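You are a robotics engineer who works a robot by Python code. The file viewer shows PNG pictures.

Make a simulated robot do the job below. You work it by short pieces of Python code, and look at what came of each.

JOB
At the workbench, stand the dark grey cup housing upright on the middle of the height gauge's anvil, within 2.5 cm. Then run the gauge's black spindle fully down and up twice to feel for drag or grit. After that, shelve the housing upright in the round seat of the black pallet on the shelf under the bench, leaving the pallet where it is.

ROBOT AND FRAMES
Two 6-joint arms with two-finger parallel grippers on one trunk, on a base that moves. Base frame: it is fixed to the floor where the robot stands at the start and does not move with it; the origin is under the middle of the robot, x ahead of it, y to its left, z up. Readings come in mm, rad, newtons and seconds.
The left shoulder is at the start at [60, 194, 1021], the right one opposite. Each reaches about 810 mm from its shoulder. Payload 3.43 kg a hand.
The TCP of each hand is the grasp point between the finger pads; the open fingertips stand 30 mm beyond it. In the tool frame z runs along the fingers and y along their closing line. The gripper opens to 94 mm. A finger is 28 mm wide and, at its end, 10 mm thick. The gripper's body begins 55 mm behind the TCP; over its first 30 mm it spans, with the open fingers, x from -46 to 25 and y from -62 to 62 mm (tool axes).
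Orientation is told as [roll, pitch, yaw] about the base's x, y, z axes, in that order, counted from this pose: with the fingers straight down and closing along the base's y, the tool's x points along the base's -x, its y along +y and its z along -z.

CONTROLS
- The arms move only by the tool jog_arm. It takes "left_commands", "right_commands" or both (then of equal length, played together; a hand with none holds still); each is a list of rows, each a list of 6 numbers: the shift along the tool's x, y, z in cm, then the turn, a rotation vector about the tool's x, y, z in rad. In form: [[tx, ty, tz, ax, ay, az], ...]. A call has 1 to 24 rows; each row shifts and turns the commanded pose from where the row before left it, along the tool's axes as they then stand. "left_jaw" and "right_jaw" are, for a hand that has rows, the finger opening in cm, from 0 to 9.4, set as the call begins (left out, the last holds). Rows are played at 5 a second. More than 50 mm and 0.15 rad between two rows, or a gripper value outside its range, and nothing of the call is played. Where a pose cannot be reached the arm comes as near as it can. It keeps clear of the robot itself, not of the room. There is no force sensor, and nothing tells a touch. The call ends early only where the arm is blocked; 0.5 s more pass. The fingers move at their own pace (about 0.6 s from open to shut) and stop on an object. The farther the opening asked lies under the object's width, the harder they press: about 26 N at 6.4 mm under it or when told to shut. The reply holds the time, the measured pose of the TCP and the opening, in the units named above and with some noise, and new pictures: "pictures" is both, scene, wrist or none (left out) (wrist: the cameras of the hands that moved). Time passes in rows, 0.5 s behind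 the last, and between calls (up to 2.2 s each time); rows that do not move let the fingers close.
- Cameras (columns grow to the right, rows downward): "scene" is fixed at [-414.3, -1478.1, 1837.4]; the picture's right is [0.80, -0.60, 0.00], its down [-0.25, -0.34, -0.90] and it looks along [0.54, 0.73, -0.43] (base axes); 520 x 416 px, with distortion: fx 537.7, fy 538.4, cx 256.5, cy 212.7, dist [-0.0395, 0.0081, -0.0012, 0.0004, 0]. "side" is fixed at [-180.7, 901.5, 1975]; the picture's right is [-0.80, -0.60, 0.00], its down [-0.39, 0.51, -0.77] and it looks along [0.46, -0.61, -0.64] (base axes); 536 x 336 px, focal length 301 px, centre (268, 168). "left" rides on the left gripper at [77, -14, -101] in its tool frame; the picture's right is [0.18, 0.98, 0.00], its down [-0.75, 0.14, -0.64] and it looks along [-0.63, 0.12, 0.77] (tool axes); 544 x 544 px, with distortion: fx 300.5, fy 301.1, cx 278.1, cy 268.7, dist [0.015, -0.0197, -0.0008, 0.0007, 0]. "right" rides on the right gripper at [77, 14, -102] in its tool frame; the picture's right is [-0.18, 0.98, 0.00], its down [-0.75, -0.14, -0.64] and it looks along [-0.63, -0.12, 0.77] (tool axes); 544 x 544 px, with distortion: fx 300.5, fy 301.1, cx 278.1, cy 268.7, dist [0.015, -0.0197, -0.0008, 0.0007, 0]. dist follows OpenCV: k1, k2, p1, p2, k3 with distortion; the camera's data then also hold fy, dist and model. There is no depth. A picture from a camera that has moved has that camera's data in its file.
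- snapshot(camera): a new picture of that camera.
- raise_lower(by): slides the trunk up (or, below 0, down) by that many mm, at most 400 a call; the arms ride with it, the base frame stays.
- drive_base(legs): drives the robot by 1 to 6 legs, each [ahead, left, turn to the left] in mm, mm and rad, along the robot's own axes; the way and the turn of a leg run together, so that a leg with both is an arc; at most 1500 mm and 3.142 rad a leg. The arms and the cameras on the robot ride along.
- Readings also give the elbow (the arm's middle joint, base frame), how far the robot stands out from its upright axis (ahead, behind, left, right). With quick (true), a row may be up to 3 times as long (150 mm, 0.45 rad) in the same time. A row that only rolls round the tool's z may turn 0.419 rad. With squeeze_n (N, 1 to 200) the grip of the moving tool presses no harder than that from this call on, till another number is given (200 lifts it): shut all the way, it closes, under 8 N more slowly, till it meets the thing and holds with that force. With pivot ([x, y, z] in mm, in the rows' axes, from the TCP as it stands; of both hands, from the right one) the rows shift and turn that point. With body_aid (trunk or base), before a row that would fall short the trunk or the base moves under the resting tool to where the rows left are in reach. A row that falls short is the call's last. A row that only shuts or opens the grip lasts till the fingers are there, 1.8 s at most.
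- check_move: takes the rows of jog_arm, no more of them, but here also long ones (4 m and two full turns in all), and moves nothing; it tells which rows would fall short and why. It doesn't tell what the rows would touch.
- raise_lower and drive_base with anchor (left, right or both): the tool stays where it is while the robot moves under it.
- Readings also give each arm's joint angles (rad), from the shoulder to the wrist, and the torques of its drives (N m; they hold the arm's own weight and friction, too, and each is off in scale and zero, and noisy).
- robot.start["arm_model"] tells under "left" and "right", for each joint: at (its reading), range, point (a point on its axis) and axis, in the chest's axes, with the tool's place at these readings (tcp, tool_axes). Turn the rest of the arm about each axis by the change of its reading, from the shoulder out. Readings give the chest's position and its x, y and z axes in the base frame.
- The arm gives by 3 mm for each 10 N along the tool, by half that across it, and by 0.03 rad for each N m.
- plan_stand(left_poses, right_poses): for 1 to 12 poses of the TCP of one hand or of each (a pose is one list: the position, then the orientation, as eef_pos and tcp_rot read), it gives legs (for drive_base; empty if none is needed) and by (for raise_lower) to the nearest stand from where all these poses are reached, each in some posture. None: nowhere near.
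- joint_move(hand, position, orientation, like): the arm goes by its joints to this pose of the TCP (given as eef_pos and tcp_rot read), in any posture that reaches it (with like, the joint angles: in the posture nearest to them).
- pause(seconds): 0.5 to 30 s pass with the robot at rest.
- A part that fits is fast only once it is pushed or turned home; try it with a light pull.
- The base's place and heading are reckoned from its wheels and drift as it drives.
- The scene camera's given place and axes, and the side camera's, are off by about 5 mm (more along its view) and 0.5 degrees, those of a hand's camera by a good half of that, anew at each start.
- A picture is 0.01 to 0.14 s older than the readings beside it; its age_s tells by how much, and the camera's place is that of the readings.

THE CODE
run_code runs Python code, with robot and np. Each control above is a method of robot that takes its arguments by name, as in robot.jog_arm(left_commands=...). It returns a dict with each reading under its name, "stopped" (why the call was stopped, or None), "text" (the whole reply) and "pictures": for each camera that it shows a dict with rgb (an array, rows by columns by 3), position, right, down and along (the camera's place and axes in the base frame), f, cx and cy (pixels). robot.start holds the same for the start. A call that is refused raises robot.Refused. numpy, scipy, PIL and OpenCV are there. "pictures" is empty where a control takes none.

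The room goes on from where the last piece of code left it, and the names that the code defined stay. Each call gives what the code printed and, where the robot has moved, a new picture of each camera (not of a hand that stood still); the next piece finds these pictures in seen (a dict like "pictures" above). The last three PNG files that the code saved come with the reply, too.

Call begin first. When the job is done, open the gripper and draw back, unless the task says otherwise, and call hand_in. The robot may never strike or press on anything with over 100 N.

Request:
begin()

```text
The code runs in /workdir/runs/start0.
clock: 0.0
left_eef_pos: [411.9, 61.6, 999.7]
left_tcp_rot: [-0.001, 0.0, 0.0]
left_gripper_width: 94.1
left_joint angles: [-0.489, 0.405, 0.0, 1.852, -0.349, 1.08, 0.684]
left_joint torques: [-2.42, -9.27, 0.32, -5.68, 0.08, 0.03, -0.06]
left_elbow: [199.7, 220.2, 1306.1]
right_eef_pos: [360.6, -260.6, 999.9]
right_tcp_rot: [-0.001, 0.002, 0.0]
right_gripper_width: 93.9
right_joint angles: [-0.002, 0.03, 0.0, 2.108, -0.407, 1.042, 0.216]
right_joint torques: [-2.29, -6.37, 0.4, -5.23, 0.01, 0.06, 0.0]
right_elbow: [103.4, -302.1, 1318.0]
trunk travel left (down, up): [-450.0, 140.0]
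robot x, y, heading: [-2.5, -1.4, -0.004]
stands out: [463.0, 303.0, 356.0, 366.0]
chest position: [0.5, -0.6, 1020.4]
chest axes: [[1.0, 0.0, 0.0], [0.0, 1.0, 0.0], [0.0, 0.0, 1.0]]
at 0 s; pictures: scene, right, left, side
```

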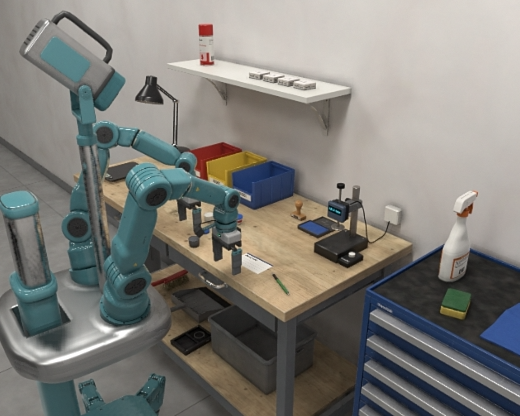

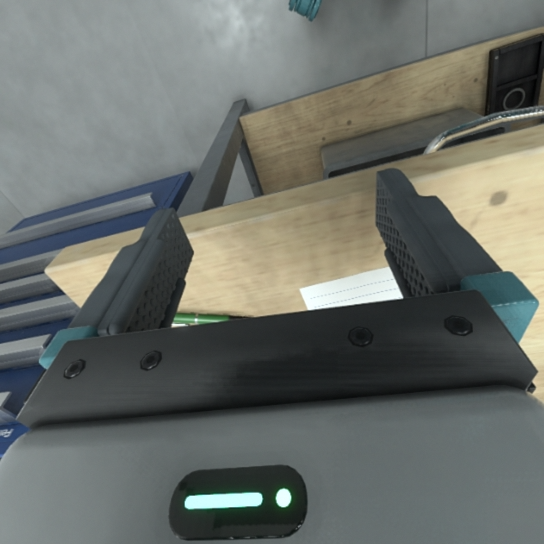

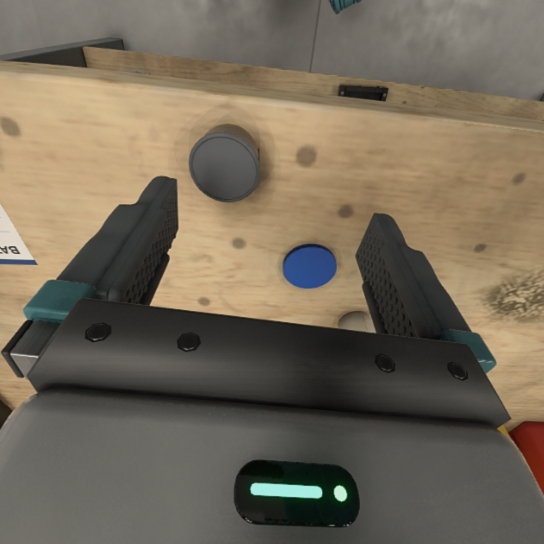

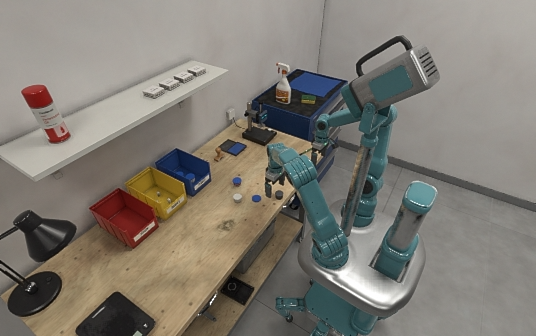

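```python
import numpy as np, cv2, json
from PIL import Image
st=robot.start
print(st.keys())
for k,v in st.items():
    if k not in('pictures','text'): print(k,v)
for c,p in st['pictures'].items():
    print(c,{k:v for k,v in p.items() if k!='rgb'})
def save(p,name,box=None,s=3):
    im=Image.fromarray(np.asarray(p['rgb'] if isinstance(p,dict) else p).astype(np.uint8))
    if box: im=im.crop(box)
    im=im.resize((int(im.width*s),int(im.height*s)),Image.LANCZOS); im.save(name)
save(st['pictures']['scene'],'a.png',(140,130,420,416),4)
save(st['pictures']['side'],'b.png',(150,80,350,320),5)
save(st['pictures']['scene'],'c.png',(290,170,410,280),9)
```

```text
dict_keys(['stopped', 'text', 'clock', 'left_eef_pos', 'left_tcp_rot', 'left_gripper_width', 'left_joint angles', 'left_joint torques', 'left_elbow', 'right_eef_pos', 'right_tcp_rot', 'right_gripper_width', 'right_joint angles', 'right_joint torques', 'right_elbow', 'trunk travel left (down, up)', 'robot x, y, heading', 'stands out', 'chest position', 'chest axes', 'pictures', 'arm_model'])
stopped None
clock 0.0
left_eef_pos [411.9, 61.6, 999.7]
left_tcp_rot [-0.001, 0.0, 0.0]
left_gripper_width 94.1
left_joint angles [-0.489, 0.405, 0.0, 1.852, -0.349, 1.08, 0.684]
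left_joint torques [-2.42, -9.27, 0.32, -5.68, 0.08, 0.03, -0.06]
left_elbow [199.7, 220.2, 1306.1]
right_eef_pos [360.6, -260.6, 999.9]
right_tcp_rot [-0.001, 0.002, 0.0]
right_gripper_width 93.9
right_joint angles [-0.002, 0.03, 0.0, 2.108, -0.407, 1.042, 0.216]
right_joint torques [-2.29, -6.37, 0.4, -5.23, 0.01, 0.06, 0.0]
right_elbow [103.4, -302.1, 1318.0]
trunk travel left (down, up) [-450.0, 140.0]
robot x, y, heading [-2.5, -1.4, -0.004]
stands out [463.0, 303.0, 356.0, 366.0]
chest position [0.5, -0.6, 1020.4]
chest axes [[1.0, 0.0, 0.0], [0.0, 1.0, 0.0], [0.0, 0.0, 1.0]]
arm_model {'left': {'at': [-0.48904, 0.40579, 0.0, 1.85092, -0.34959, 1.07966, 0.68469], 'range': [[-2.25147, 2.25147], [-1.46608, 2.05949], [0.0, 0.0], [0.03491, 2.56563], [-2.86234, 2.86234], [-2.00713, 2.00713], [-3.00197, 3.00197]], 'point': [[60.0, 140.8, -146.8], [60.0, 194.4, 0.0], [93.3, 207.8, 88.6], [199.4, 220.3, 287.5], [280.4, 169.5, 274.1], [411.2, 62.6, 184.1], [411.2, 62.5, 114.1]], 'axis': [[0.0, 0.3429, 0.9394], [0.4698, 0.8293, -0.3027], [0.0, 0.0, 0.0], [0.4698, 0.8293, -0.3027], [-0.6832, 0.5587, 0.4703], [0.6328, 0.7743, -0.0005], [-0.0009, 0.0014, 1.0]], 'slides': [False, False, False, False, False, False, False], 'tcp': [411.4, 62.4, -20.9], 'tool_axes': [[-1.0, 0.0005, -0.0009], [0.0005, 1.0, -0.0014], [0.0009, -0.0014, -1.0]]}, 'right': {'at': [-0.00175, 0.02985, 0.0, 2.10818, -0.40736, 1.04231, 0.2159], 'range': [[-2.25147, 2.25147], [-1.46608, 2.05949], [0.0, 0.0], [0.03491, 2.56563], [-2.86234, 2.86234], [-2.00713, 2.00713], [-3.00197, 3.00197]], 'point': [[60.0, -140.8, -146.8], [60.0, -194.4, 0.0], [62.8, -227.1, 89.7], [104.4, -303.2, 298.2], [199.2, -296.5, 280.5], [360.6, -261.0, 184.1], [360.6, -261.0, 114.1]], 'axis': [[0.0, 0.3429, -0.9394], [-0.0018, 0.9394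, 0.3429], [0.0, 0.0, 0.0], [-0.0018, 0.9394, 0.3429], [0.8434, 0.1856, -0.5042], [-0.2145, 0.9767, 0.0008], [0.0, 0.0008, -1.0]], 'slides': [False, False, False, False, False, False, False], 'tcp': [360.6, -260.8, -20.9], 'tool_axes': [[-1.0, -0.0003, 0.0], [-0.0003, 1.0, 0.0008], [0.0, 0.0008, -1.0]]}}
scene {'position': array([ -414.3, -1478.1,  1837.4]), 'right': array([ 0.8033, -0.5956,  0.    ]), 'down': array([-0.2541, -0.3428, -0.9044]), 'along': array([ 0.5386,  0.7265, -0.4267]), 'f': 537.7, 'cx': 256.5, 'cy': 212.7, 'fy': 538.4, 'dist': array([-0.0395,  0.0081, -0.0012,  0.0004,  0.    ]), 'model': 'radial', 'age_s': 0.103}
right {'position': array([ 283.4, -246.2, 1102.5]), 'right': array([0.1841, 0.9829, 0.0029]), 'down': array([ 0.7532, -0.1429,  0.6421]), 'along': array([ 0.6315, -0.1161, -0.7665]), 'f': 300.5, 'cx': 278.1, 'cy': 268.7, 'fy': 301.1, 'dist': array([ 0.015 , -0.0197, -0.0008,  0.0007,  0.    ]), 'model': 'radial', 'age_s': 0.099}
left {'position': array([ 334.3,   48.5, 1101. ]), 'right': array([-0.1843,  0.9829, -0.0027]), 'down': array([0.7524, 0.1428, 0.6431]), 'along': array([ 0.6324,  0.1165, -0.7658]), 'f': 300.5, 'cx': 278.1, 'cy': 268.7, 'fy': 301.1, 'dist': array([ 0.015 , -0.0197, -0.0008,  0.0007,  0.    ]), 'model': 'radial', 'age_s': 0.112}
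side {'position': array([-180.7,  901.5, 1975. ]), 'right': array([-0.8008, -0.5989,  0.    ]), 'down': array([-0.385 ,  0.5148, -0.766 ]), 'along': array([ 0.4588, -0.6134, -0.6428]), 'f': 300.8, 'cx': 268.0, 'cy': 168.0, 'age_s': 0.126}
at 0 s; pictures: a.png, b.png, c.png
```

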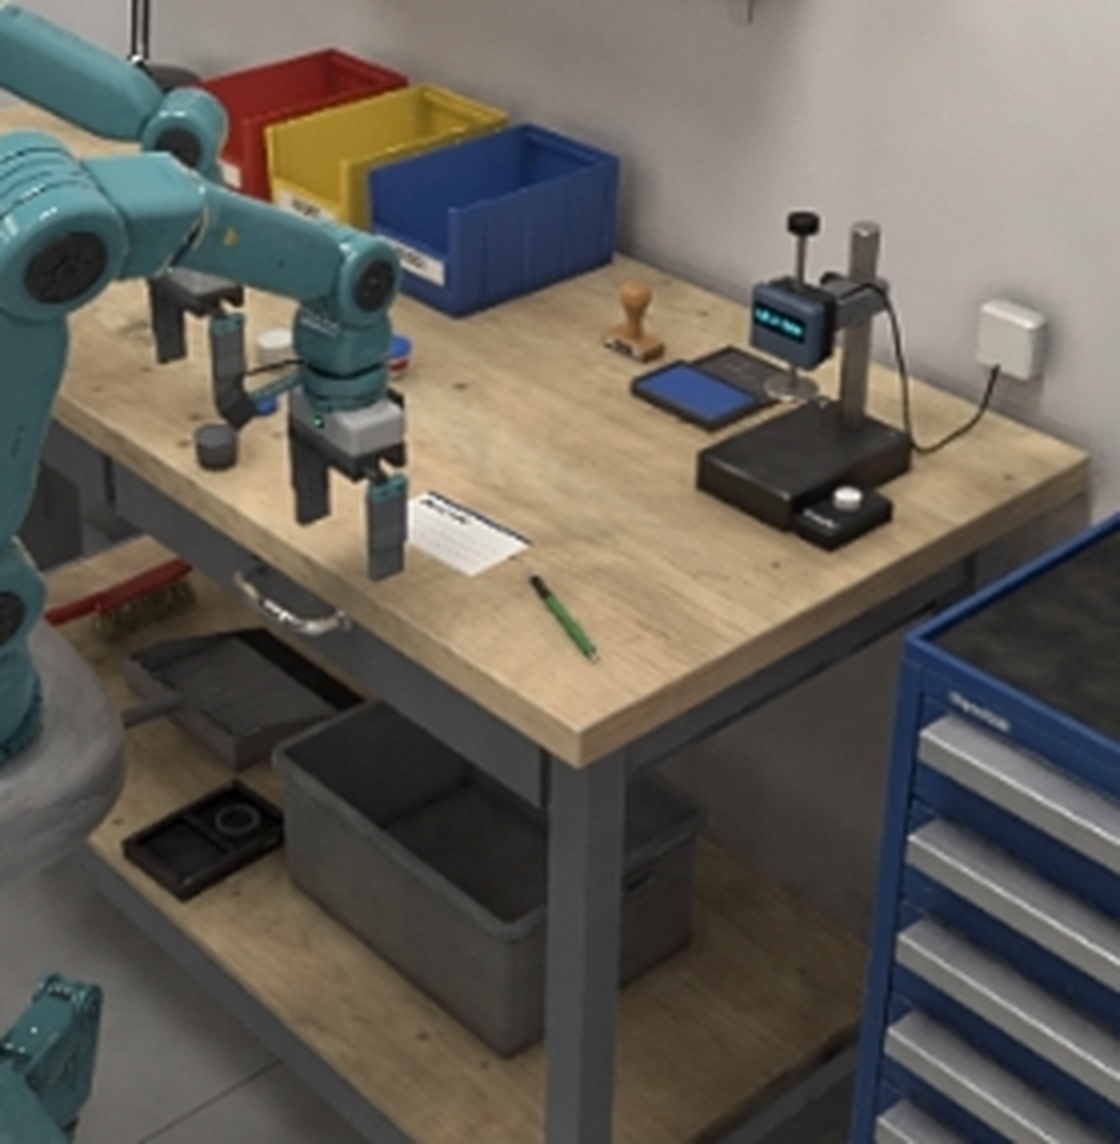

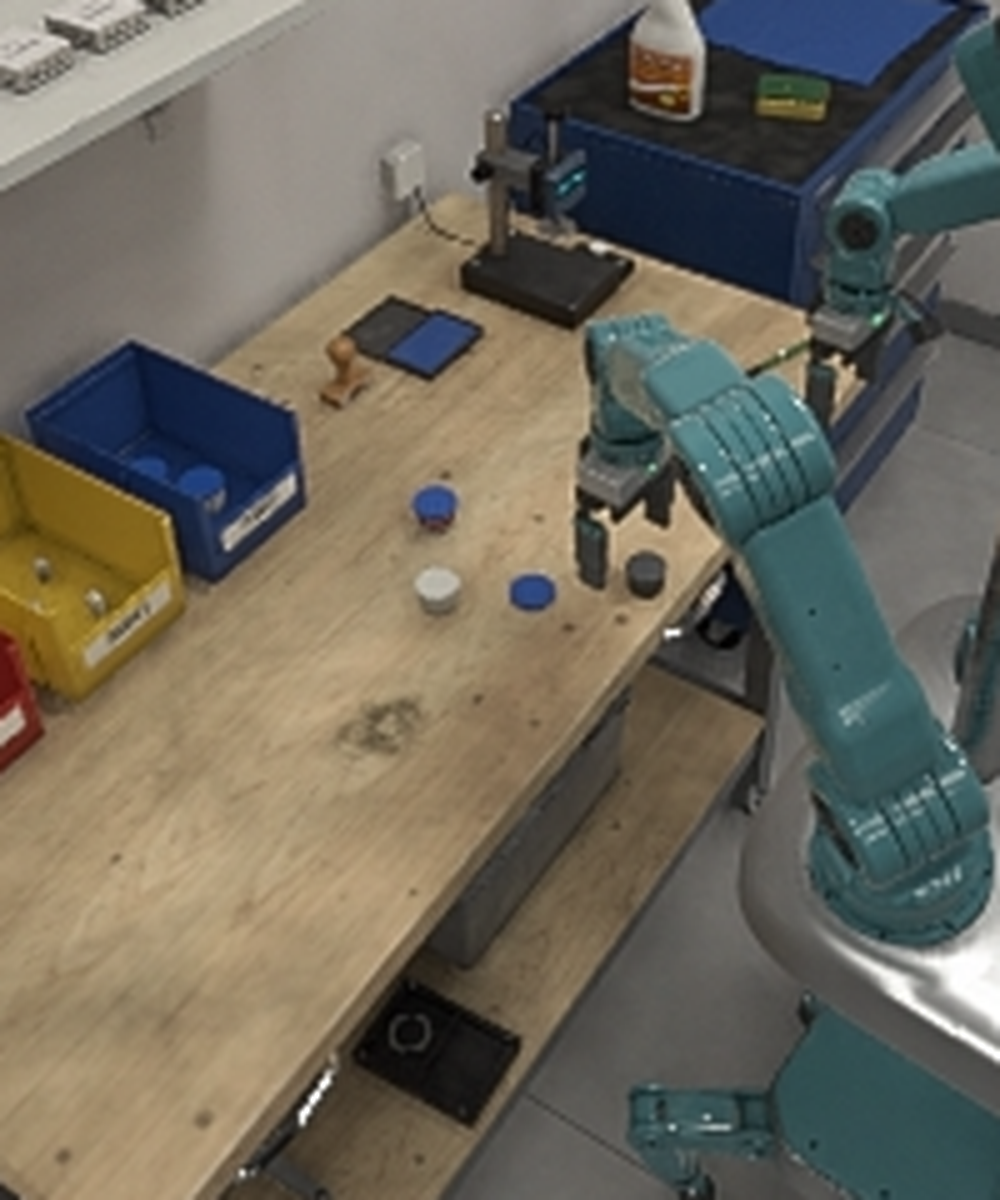

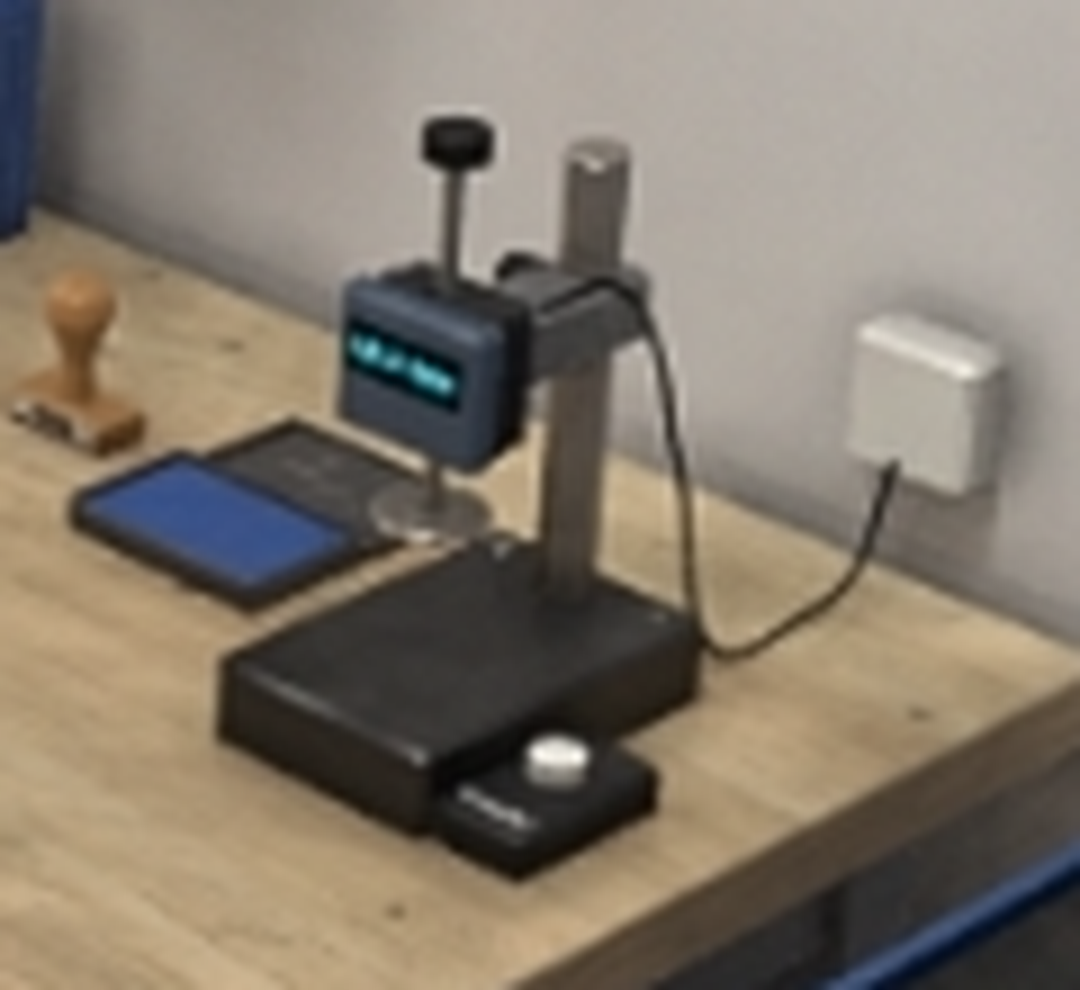

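```python
from scipy.spatial.transform import Rotation as Rot
def Kd(p):
    return np.array([[p['f'],0,p['cx']],[0,p.get('fy',p['f']),p['cy']],[0,0,1.]]), np.array(p.get('dist',np.zeros(5)),float)
def ray(p,u,v):
    K,d=Kd(p)
    x,y=cv2.undistortPoints(np.array([[[u,v]]],float),K,d)[0,0]
    r=x*np.array(p['right'])+y*np.array(p['down'])+np.array(p['along'])
    return np.array(p['position'],float), r/np.linalg.norm(r)
def proj(p,X):
    K,d=Kd(p); X=np.atleast_2d(np.array(X,float))
    R=np.array([p['right'],p['down'],p['along']])
    Y=(X-p['position'])@R.T
    return cv2.projectPoints(Y,np.zeros(3),np.zeros(3),K,d)[0][:,0].squeeze()
def tri(*obs):
    A=np.zeros((3,3));b=np.zeros(3);rs=[]
    for p,u,v in obs:
        o,r=ray(p,u,v);M=np.eye(3)-np.outer(r,r);A+=M;b+=M@o;rs.append((o,M))
    X=np.linalg.solve(A,b)
    return X.round(1),[round(float(np.linalg.norm(M@(X-o))),1) for o,M in rs]
def onz(p,u,v,z):
    o,r=ray(p,u,v);return (o+r*(z-o[2])/r[2]).round(1)
P0=st['pictures'];sc,sd,L0,R0=P0['scene'],P0['side'],P0['left'],P0['right']
A=lambda x,y:(sc,140+x/4-.5,130+y/4-.5)
B=lambda x,y:(sd,150+x/5-.5,80+y/5-.5)
C=lambda x,y:(sc,290+x/9-.5,170+y/9-.5)
print('cup top',tri(A(215,434),B(645,567),(L0,225,168)))
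print('blue disc',tri(B(532,591),(L0,309.5,266)))
print('knob',tri(C(458,130),B(553,115)))
print('col top',tri(C(597,152),B(496,115)))
print('foot',tri(C(430,510),B(557,228)))
print('anvil FL',tri(C(222,660),B(577,302)))
print('anvil FR',tri(C(430,768),B(634,262)))
print('anvil BL',tri(C(490,533),B(461,262)))
print('table corner',tri(A(581,731),(R0,46,270)))
print('table back corner',tri(A(1088,455),B(447,195)))
print('seat',tri(A(236,819),B(410,1032),(R0,514,98)))
save(L0,'a.png',(160,100,300,230),7)
save(R0,'b.png',(400,20,544,160),7)
```

```text
cup top (array([411.4,  27.2, 931. ]), [7.3, 2.3, 5.7])
blue disc (array([489.2, 103.1, 907.9]), [2.5, 2.5])
knob (array([ 789.4, -317.7, 1160.8]), [3.9, 3.9])
col top (array([ 871. , -314.4, 1133.6]), [1.0, 1.0])
foot (array([ 787.6, -320.1, 1007.8]), [2.0, 2.0])
anvil FL (array([ 724.6, -277.9,  946.9]), [0.0, 0.0])
anvil FR (array([ 723.2, -390.6,  948.5]), [3.1, 3.1])
anvil BL (array([ 889.8, -259.3,  946.2]), [2.4, 2.4])
table corner (array([ 421.2, -483.6,  898.8]), [5.7, 5.7])
table back corner (array([1067.2, -430.6,  900.1]), [0.4, 0.4])
seat (array([549.5, 289.8, 275.7]), [11.4, 0.9, 11.0])
at 0 s; pictures: a.png, b.png
```

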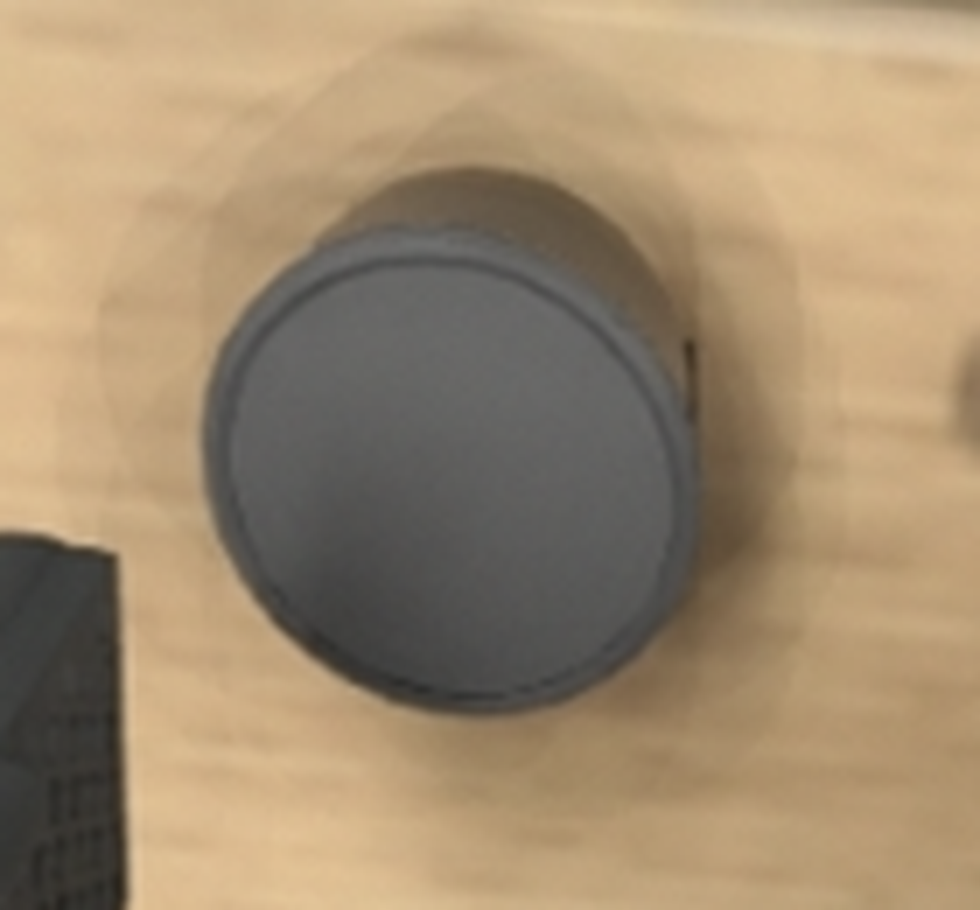

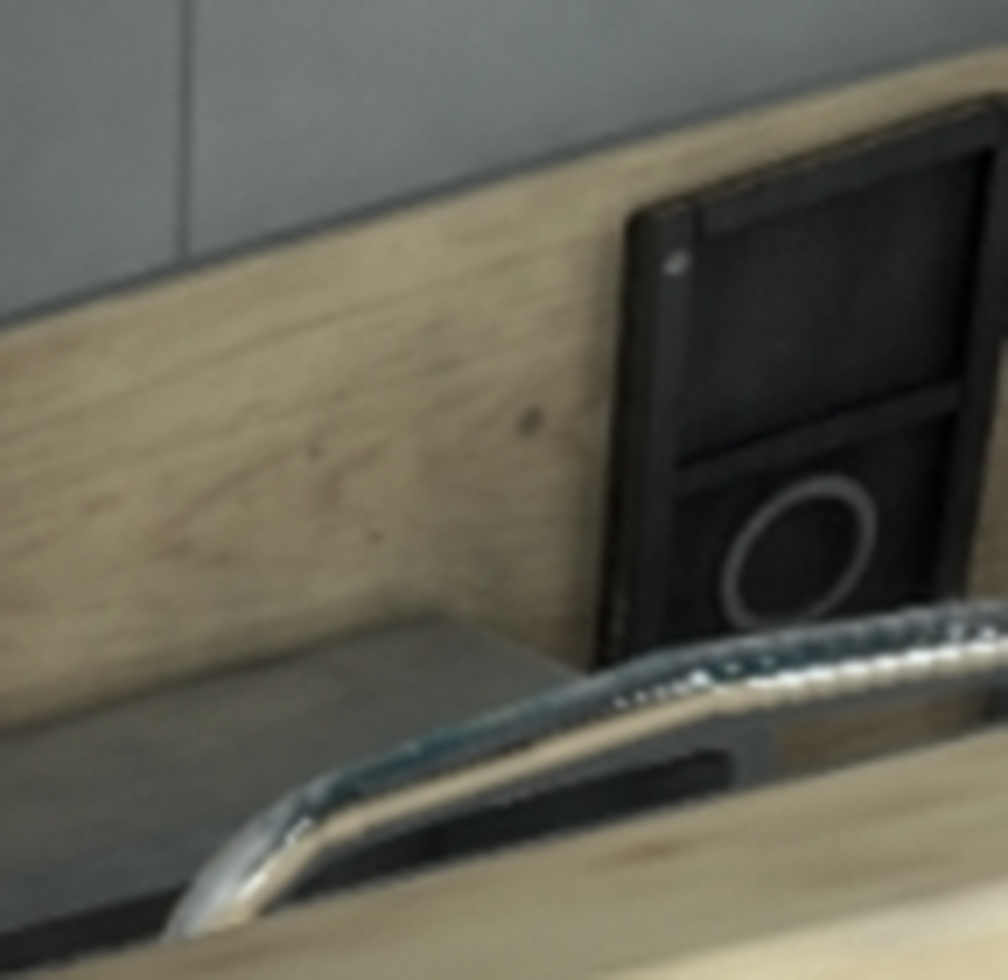

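```python
RB=np.diag([-1.,1,-1])
def Rof(rpy): return Rot.from_euler('xyz',rpy).as_matrix()@RB
def rpyof(R): return Rot.from_matrix(R@RB).as_euler('xyz')
def Rt(tilt,yaw=0,spin=0):
    return Rot.from_euler('z',np.radians(yaw)).as_matrix()@Rot.from_euler('y',-np.radians(tilt)).as_matrix()@RB@Rot.from_euler('z',np.radians(spin)).as_matrix()
last=dict(st)
def upd(r):
    global last
    for k,v in r.items(): last[k]=v
    if r.get('stopped'): print('STOPPED',r['stopped'])
    return r
def pose(h): return np.array(last[h+'_eef_pos'],float),Rof(last[h+'_tcp_rot'])
def show(h):
    print(h,'t',last['clock'],last[h+'_eef_pos'],last[h+'_tcp_rot'],'w',last[h+'_gripper_width'],'q',last[h+'_joint angles'],'tau',last[h+'_joint torques'],'elb',last[h+'_elbow'])
def mkrows(p0,R0_,wps,step=30,astep=0.12):
    rows=[];p,R=np.array(p0,float),R0_
    for p1,R1 in wps:
        p1=np.array(p1,float)
        if R1 is None:R1=R
        rv=Rot.from_matrix(R.T@R1).as_rotvec()
        n=int(max(1,np.ceil(np.linalg.norm(p1-p)/step),np.ceil(np.linalg.norm(rv)/astep)))
        dp=(p1-p)/n;dR=Rot.from_rotvec(rv/n).as_matrix()
        for i in range(n):
            rows.append([*(R.T@dp/10),*(rv/n)]);R=R@dR
        p=p1
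    return [[float(x) for x in r] for r in rows]
def go(h,wps,step=30,astep=0.12,jaw=None,pics='none',**kw):
    rows=mkrows(*pose(h),wps,step,astep)
    for i in range(0,len(rows),24):
        a={h+'_commands':rows[i:i+24]}
        if jaw is not None:a[h+'_jaw']=jaw
        if pics!='none' and i+24>=len(rows): a['pictures']=pics
        r=upd(robot.jog_arm(**a,**kw))
        if r['stopped']:
            print(r['text']);break
    show(h);return r
def chk(h,wps,step=150,astep=0.4):
    rows=mkrows(*pose(h),wps,step,astep)
    r=robot.check_move(**{h+'_commands':rows});print(r['text']);return r
def snap(c):
    r=robot.snapshot(camera=c);return r['pictures'][c]
chk('right',[((400,-280,1100),Rt(0)),((600,-330,1125),Rt(50,3))])
chk('left',[((412,62,1050),Rt(0)),((520,90,1060),Rt(0))])
```

```text
every row is in reach
every row is in reach
at 0 s; pictures: scene, side
```

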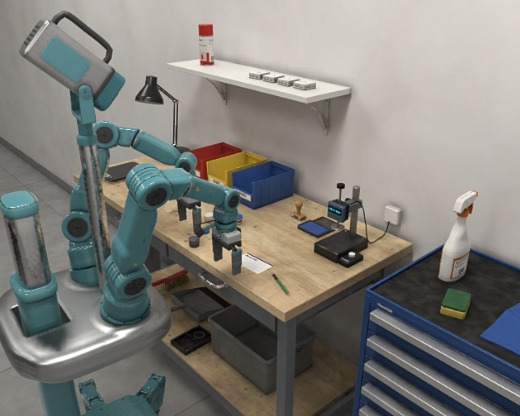

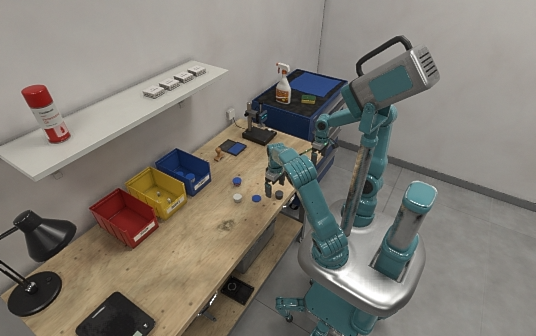

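```python
go('right',[((400,-280,1100),Rt(0)),((600,-330,1125),Rt(50,3))],step=40)
go('left',[((412,62,1050),Rt(0)),((490,90,1060),Rt(10))],step=40)
R1=snap('right');L1=snap('left')
def saver(p,name,box=None,s=2):
    im=Image.fromarray(np.asarray(p['rgb']).astype(np.uint8))
    if box: im=im.crop(box)
    im=im.resize((int(im.width*s),int(im.height*s)),Image.LANCZOS).rotate(180); im.save(name)
save(R1,'a.png',(100,0,460,340),3)
save(L1,'b.png',(100,0,460,340),3)
```

```text
right t 2.8 [599.4, -331.2, 1126.4] [0.003, -0.877, 0.051] w 93.9 q [0.147, 0.223, 0.0, 1.581, -0.155, 0.435, -0.255] tau [-3.43, -10.86, 0.46, -6.36, 0.17, -1.01, -0.03] elb [162.8, -314.2, 1298.4]
left t 4.3 [489.1, 89.8, 1061.3] [0.0, -0.177, 0.0] w 94.1 q [-0.429, 0.422, 0.0, 1.576, -0.426, 1.157, 0.572] tau [-3.0, -10.6, 0.3, -5.91, -0.06, -0.19, -0.03] elb [207.6, 224.5, 1303.8]
at 4 s; pictures: scene, right, left, side, a.png, b.png
```

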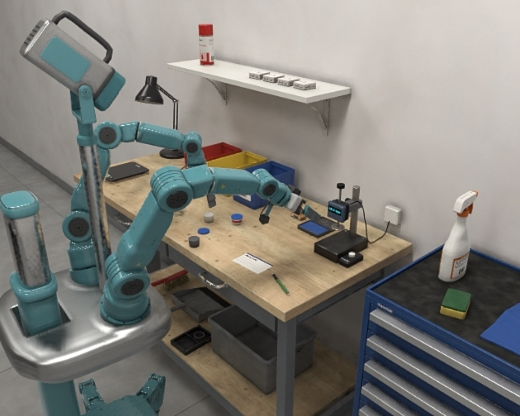

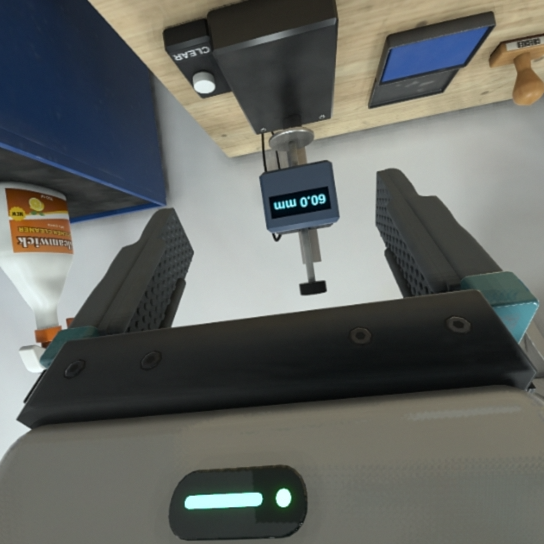

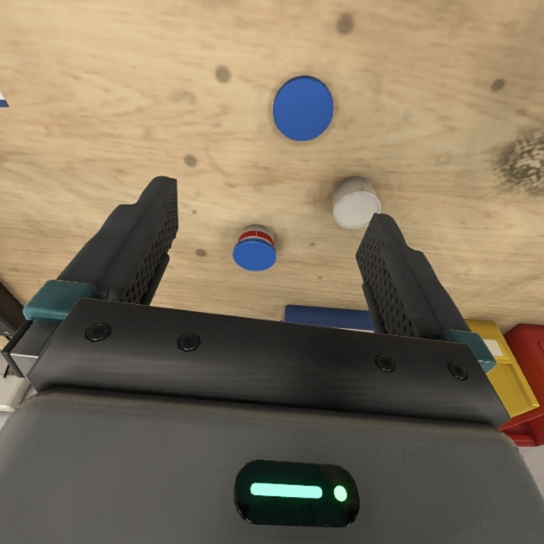

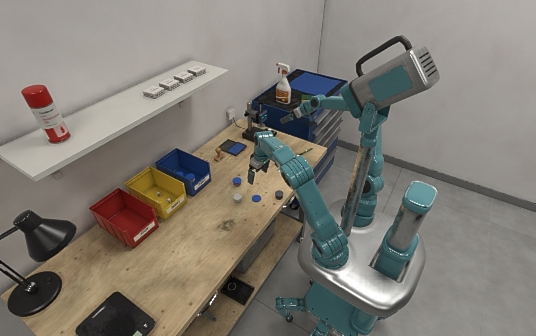

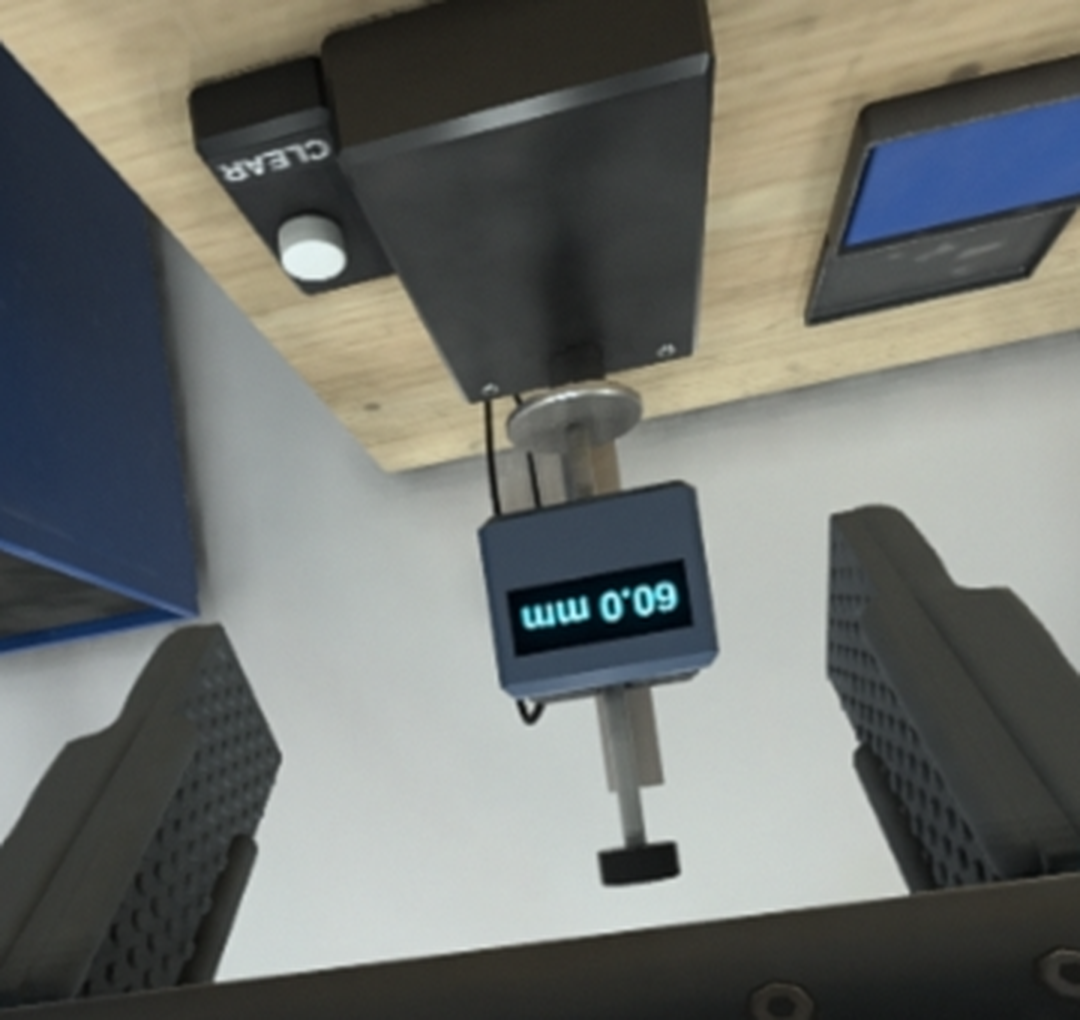

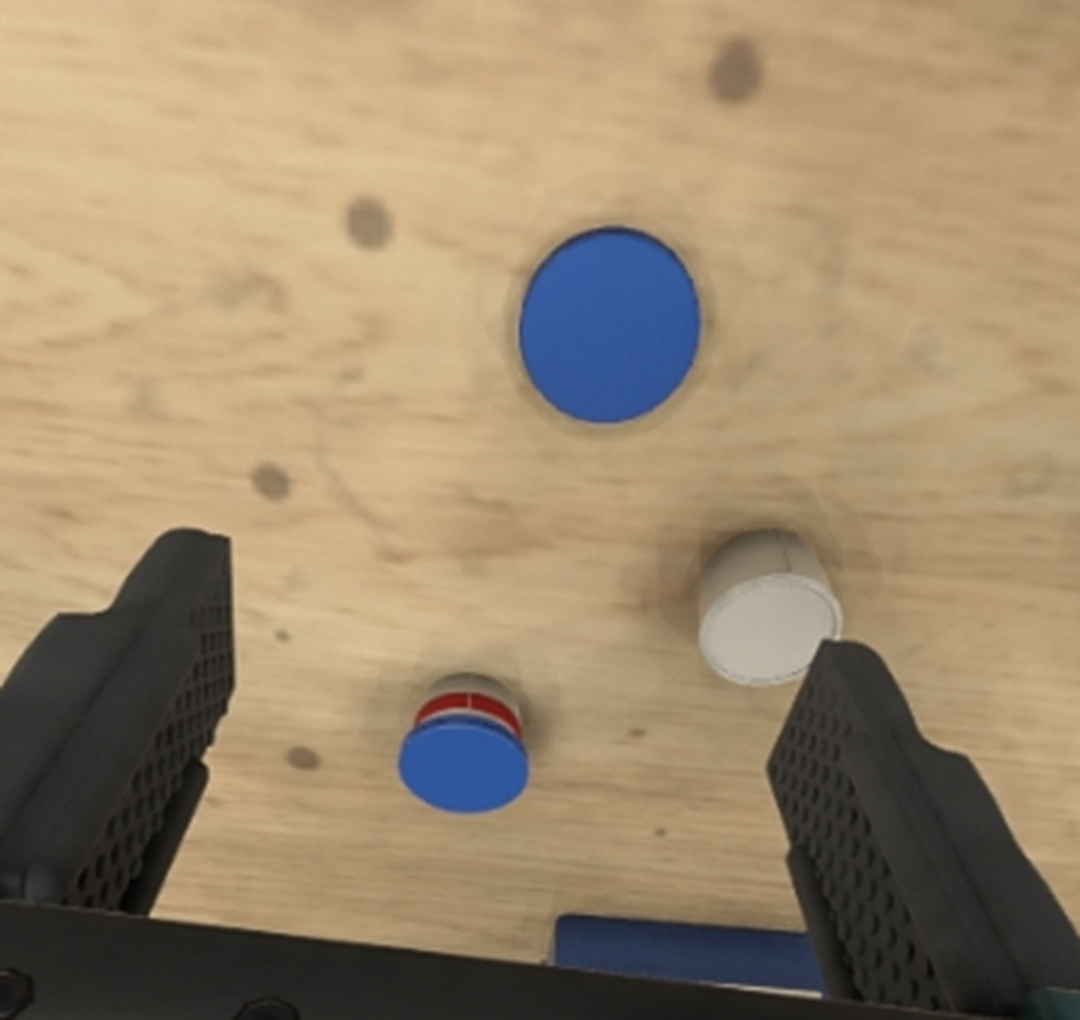

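```python
go('left',[((430,200,1080),Rt(0))],step=40)
go('right',[((660,-200,1100),Rt(50,-42))],step=40)
R2=snap('right')
save(R2,'a.png',(100,0,460,340),3)
```

```text
left t 5.6 [431.2, 200.0, 1080.2] [0.001, 0.004, -0.006] w 94.1 q [-0.223, 0.216, 0.0, 1.67, -0.347, 1.353, 0.312] tau [-2.59, -7.79, 0.31, -6.09, -0.02, 0.07, 0.01] elb [162.5, 276.3, 1313.9]
right t 7.5 [658.8, -197.0, 1099.7] [-0.004, -0.876, -0.732] w 93.9 q [-0.337, 0.705, 0.0, 1.194, -1.229, 1.131, 1.456] tau [-5.62, -12.89, 0.46, -6.34, -0.83, -0.17, -0.03] elb [278.8, -200.1, 1253.0]
at 8 s; pictures: scene, right, left, side, a.png
```

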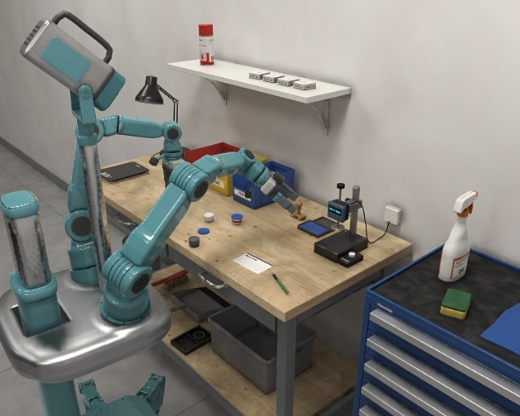

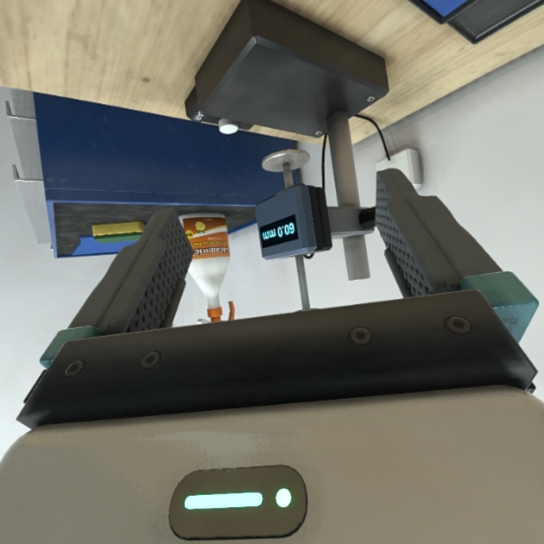

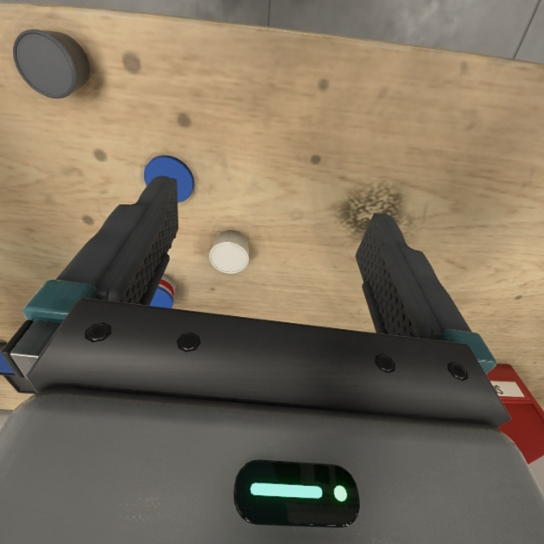

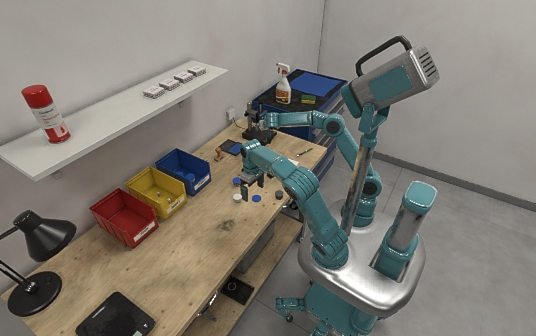

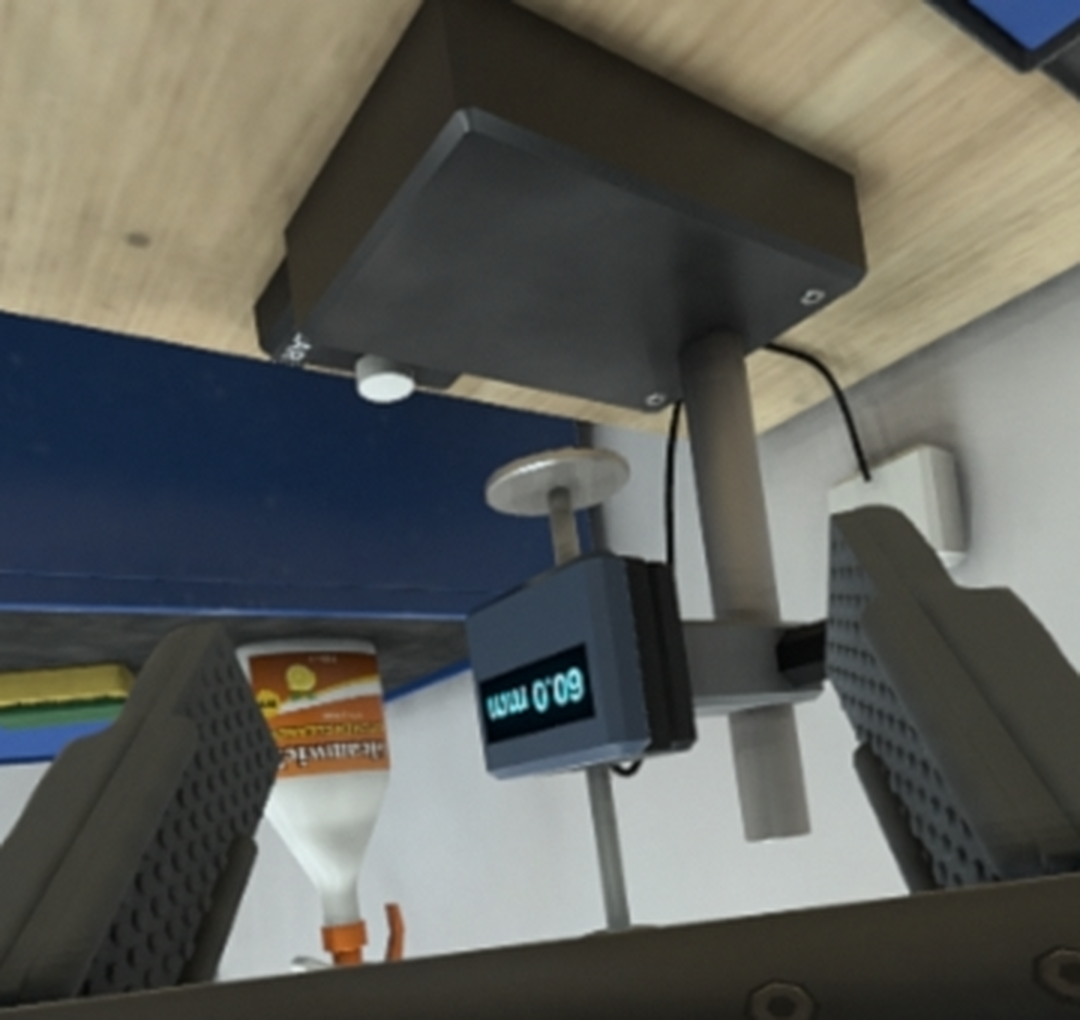

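```python
L2=seen['left']
U=lambda p,x,y:(p,100+x/3-.5,y/3-.5)
for n,a,b in [('screwL',(667,350),(812,297)),('screwR',(489,389),(655,400)),('FL',(709,72),(467,132)),('FR',(346,174),(307,338)),('BL',(692,354),(864,274)),
 ('button',(313,261),(386,387)),('foot top c',(575,424),(558,488)),('disp TL',(692,625),(594,717)),('disp BL',(684,560),(585,643)),('disp TR',(515,657),(489,744)),('disp BR',(507,592),(481,680)),
 ('rod top',(636,845),(619,930)),('col top',(636,787),(778,836)),('head BL',(683,482),(603,558)),('head BR',(492,517),(470,612))]:
    print(n,tri(U(R1,*a),U(R2,*b)))
print('knob top',tri(U(R1,641,881),C(458,128)))
# cup rim fit
def edgefit(p,cx,cy,box):
    im=np.asarray(p['rgb']).astype(float)
    m=((im[...,0]-im[...,2])<12)&(im.mean(2)<130)
    mm=np.zeros_like(m);mm[box[1]:box[3],box[0]:box[2]]=1
    n,lab=cv2.connectedComponents((m&mm).astype(np.uint8))
    c=cv2.findContours((lab==lab[cy,cx]).astype(np.uint8),cv2.RETR_EXTERNAL,cv2.CHAIN_APPROX_NONE)[0][0][:,0]
    return c
c0=edgefit(L0,225,168,(182,115,275,215));c2=edgefit(L2,45,62,(0,20,100,110))
def circ(P):
    A_=np.c_[2*P[:,:2],np.ones(len(P))];s=np.linalg.lstsq(A_,(P[:,:2]**2).sum(1),rcond=None)[0]
    r=np.sqrt(s[2]+s[0]**2+s[1]**2);return s[:2].round(1),round(r,1),round(np.std(np.linalg.norm(P[:,:2]-s[:2],axis=1)),2)
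for z in(926,930,934,938,942):
    print(z,circ(np.array([onz(L0,*q,z) for q in c0])),circ(np.array([onz(L2,*q,z) for q in c2])))
print('knots',tri((L0,306.5,156),(L2,131,62)),tri((L0,346,211),(L2,184,120),(L1,345,23)),tri((L0,238.5,243),(L2,100,155),(L1,223,74)))
save(L2,'a.png',(0,0,140,130),7)
```

```text
screwL (array([ 874.9, -262.4,  938.9]), [0.2, 0.2])
screwR (array([ 883. , -343.3,  938.3]), [0.2, 0.2])
FL (array([ 722.2, -263.2,  939. ]), [0.5, 0.5])
FR (array([ 734.1, -368.5,  936.8]), [1.4, 1.4])
BL (array([ 888.8, -249.2,  935. ]), [0.8, 0.8])
button (array([ 780.1, -392.4,  932. ]), [0.2, 0.2])
foot top c (array([ 784.4, -310.6, 1001.4]), [0.1, 0.1])
disp TL (array([ 759.1, -284.1, 1080.7]), [0.1, 0.1])
disp BL (array([ 759.3, -283.6, 1059.7]), [0.4, 0.4])
disp TR (array([ 765.6, -341.5, 1080.6]), [0.5, 0.5])
disp BR (array([ 765.8, -341.1, 1058.9]), [0.7, 0.7])
rod top (array([ 783.8, -310.5, 1147.8]), [0.7, 0.7])
col top (array([ 869.3, -303.5, 1127.5]), [0.3, 0.3])
head BL (array([ 766.9, -279.5, 1034.4]), [1.0, 1.0])
head BR (array([ 766.1, -342.4, 1034.6]), [0.0, 0.0])
knob top (array([ 798.7, -310.5, 1161.5]), [1.0, 1.0])
926 (array([408.8,  29.6]), np.float64(20.2), np.float64(0.18)) (array([408.3,  27.4]), np.float64(20.3), np.float64(0.31))
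930 (array([407.1,  30.1]), np.float64(19.7), np.float64(0.18)) (array([407.4,  29.9]), np.float64(20.0), np.float64(0.3))
934 (array([405.4,  30.5]), np.float64(19.3), np.float64(0.17)) (array([406.5,  32.3]), np.float64(19.7), np.float64(0.3))
938 (array([403.7,  30.9]), np.float64(18.8), np.float64(0.17)) (array([405.7,  34.8]), np.float64(19.4), np.float64(0.29))
942 (array([402. ,  31.4]), np.float64(18.3), np.float64(0.17)) (array([404.8,  37.3]), np.float64(19.1), np.float64(0.29))
knots (array([400.3,  79.3, 902.4]), [0.0, 0.0]) (array([435.2, 118.3, 900.5]), [0.3, 0.2, 0.4]) (array([478.8,  42.2, 901.4]), [0.3, 0.4, 0.1])
at 8 s; pictures: a.png
```

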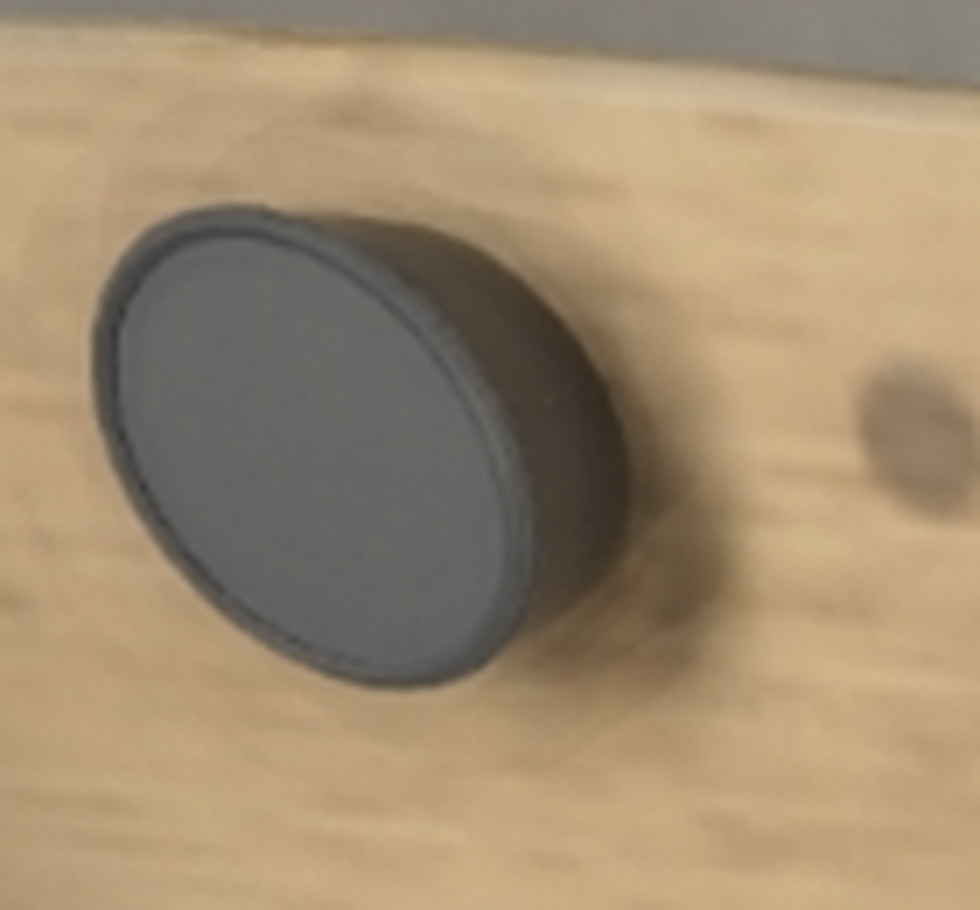

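```python
from scipy.optimize import least_squares
AM=st['arm_model']
def fk(h,q,chest=(0,0,1021),hd=0):
    m=AM[h];R=np.eye(3);t=np.zeros(3);pts=[]
    for i in range(7):
        p=np.array(m['point'][i]);pts.append(R@p+t)
        if i==2: continue
        Ri=Rot.from_rotvec(np.array(m['axis'][i])*(q[i]-m['at'][i])).as_matrix()
        t=t+R@(p-Ri@p);R=R@Ri
    Rz=Rot.from_euler('z',hd).as_matrix()
    return Rz@(R@np.array(m['tcp'])+t)+chest,Rz@R@np.array(m['tool_axes']).T,np.array(pts)@Rz.T+chest
def ik(h,p,R,q0,chest=(0,0,1021),hd=0):
    idx=[0,1,3,4,5,6];rg=np.array(AM[h]['range'])[idx]
    def f(x):
        q=np.zeros(7);q[idx]=x;a,b,_=fk(h,q,chest,hd)
        return np.r_[a-p,200*Rot.from_matrix(b.T@R).as_rotvec()]
    s=least_squares(f,np.clip(np.array(q0)[idx],rg[:,0]+1e-3,rg[:,1]-1e-3),bounds=(rg[:,0],rg[:,1]))
    q=np.zeros(7);q[idx]=s.x;return q.round(2),round(float(np.linalg.norm(s.fun)),1)
print(fk('right',last['right_joint angles'],last['chest position'])[0],last['right_eef_pos'])
q0=[0,0.3,0,1.8,-.2,.6,0]
print('anvil')
for ch in[(0,0,1021),(0,0,900),(0,0,1160),(0,-120,900),(0,-120,1160),(0,-120,1021)]:
    for p in[(777,-311,968),(680,-320,985)]:
        q,e=ik('right',p,Rt(60,5.5),q0,ch);print(ch,p,q,e,fk('right',q,ch)[2][3].round())
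print('pick')
for ch in[(-200,0,1021),(-250,0,1021),(-250,0,900),(-250,200,900),(-300,200,900),(-300,200,1021),(-200,0,900)]:
  for yaw in (5.5,20):
    q,e=ik('right',(389,28,930),Rt(60,yaw),q0,ch);print(ch,yaw,q,e,fk('right',q,ch)[2][3].round())
print('edge',[onz(L2,u,v,900) for u,v in[(0,3),(140,12),(270,27),(400,43),(540,63)]])
print('edge',[onz(R0,u,v,900) for u,v in[(46,270),(250,215),(540,145)]])
```

```text
[ 658.05616252 -198.08194093 1100.53810704] [658.8, -197.0, 1099.7]
anvil
(0, 0, 1021) (777, -311, 968) [ 0.2   0.93  0.    1.01 -2.66 -0.17  2.21] 0.0 [ 331. -302. 1155.]
(0, 0, 1021) (680, -320, 985) [ 0.25  0.59  0.    1.59 -0.94 -0.15  0.46] 0.0 [ 260. -326. 1234.]
(0, 0, 900) (777, -311, 968) [ 0.12  0.85  0.    0.78  0.03  0.47 -0.44] 0.0 [ 321. -287. 1062.]
(0, 0, 900) (680, -320, 985) [ 0.16  0.45  0.    1.42  0.18  0.23 -0.6 ] 0.0 [ 228. -313. 1146.]
(0, 0, 1160) (777, -311, 968) [ 0.28  1.18  0.    0.97 -1.22 -0.16  0.72] 0.0 [ 356. -305. 1214.]
(0, 0, 1160) (680, -320, 985) [ 0.34  0.87  0.    1.59 -0.53 -0.41 -0.03] 0.0 [ 311. -339. 1297.]
(0, -120, 900) (777, -311, 968) [-0.08  0.83  0.    0.94 -0.49  0.36  0.15] 0.0 [ 318. -360. 1085.]
(0, -120, 900) (680, -320, 985) [-0.1   0.47  0.    1.53 -1.05  0.2   0.74] 0.0 [ 235. -390. 1158.]
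(0, -120, 1160) (777, -311, 968) [ 0.08  1.2   0.    1.11  0.11 -0.21 -0.5 ] 0.0 [ 369. -366. 1229.]
(0, -120, 1160) (680, -320, 985) [ 0.1   0.92  0.    1.7   0.01 -0.52 -0.41] 0.0 [ 333. -397. 1306.]
(0, -120, 1021) (777, -311, 968) [-0.01  0.94  0.    1.14 -1.48  0.1   1.13] 0.0 [ 338. -367. 1172.]
(0, -120, 1021) (680, -320, 985) [-0.    0.62  0.    1.7   0.4  -0.25 -0.74] 0.0 [ 274. -396. 1246.]
pick
(-200, 0, 1021) 5.5 [-0.51  0.84  0.    1.9   0.83 -0.74 -0.75] 0.0 [  87. -139. 1240.]
(-200, 0, 1021) 20 [-0.41  0.79  0.    1.95  0.42 -0.58 -0.6 ] 0.0 [  90. -169. 1243.]
(-250, 0, 1021) 5.5 [-0.46  0.92  0.    1.69  0.89 -0.64 -0.88] 0.0 [  56. -137. 1218.]
(-250, 0, 1021) 20 [-0.36  0.87  0.    1.73  0.45 -0.45 -0.68] 0.0 [  59. -168. 1221.]
(-250, 0, 900) 5.5 [-0.53  0.72  0.    1.59 -1.76  0.56  1.74] 0.0 [  14. -156. 1144.]
(-250, 0, 900) 20 [-0.45  0.66  0.    1.64  1.23 -0.27 -1.43] 0.0 [  11. -182. 1150.]
(-250, 200, 900) 5.5 [-0.12  0.43  0.    1.82 -2.22  0.25  1.95] 0.0 [ -27.  -70. 1165.]
(-250, 200, 900) 20 [-0.02  0.43  0.    1.77 -1.35 -0.09  0.89] 0.0 [ -25.  -86. 1159.]
(-300, 200, 900) 5.5 [-0.11  0.57  0.    1.59 -1.85  0.2   1.56] 0.0 [ -40.  -59. 1142.]
(-300, 200, 900) 20 [-0.02  0.57  0.    1.53  0.83  0.12 -1.29] 0.0 [ -39.  -76. 1136.]
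(-300, 200, 1021) 5.5 [-0.02  0.77  0.    1.68  0.31 -0.37 -0.63] 0.0 [   7.  -60. 1215.]
(-300, 200, 1021) 20 [ 0.07  0.76  0.    1.63 -0.69 -0.26  0.15] 0.0 [   4.  -81. 1209.]
(-200, 0, 900) 5.5 [-0.59  0.61  0.    1.8  -1.85  0.62  1.91] 0.0 [  35. -167. 1167.]
(-200, 0, 900) 20 [-0.5   0.55  0.    1.85  1.03 -0.35 -1.18] 0.0 [  32. -193. 1170.]
edge [array([377.6, -12.6, 900. ]), array([368.4,  88.1, 900. ]), array([360.6, 180.8, 900. ]), array([352.2, 278. , 900. ]), array([342.5, 391.5, 900. ])]
edge [array([ 413.8, -477.8,  900. ]), array([ 393.7, -288.1,  900. ]), array([378.5, -88.6, 900. ])]
at 8 s; pictures: none, as the robot has not moved
```

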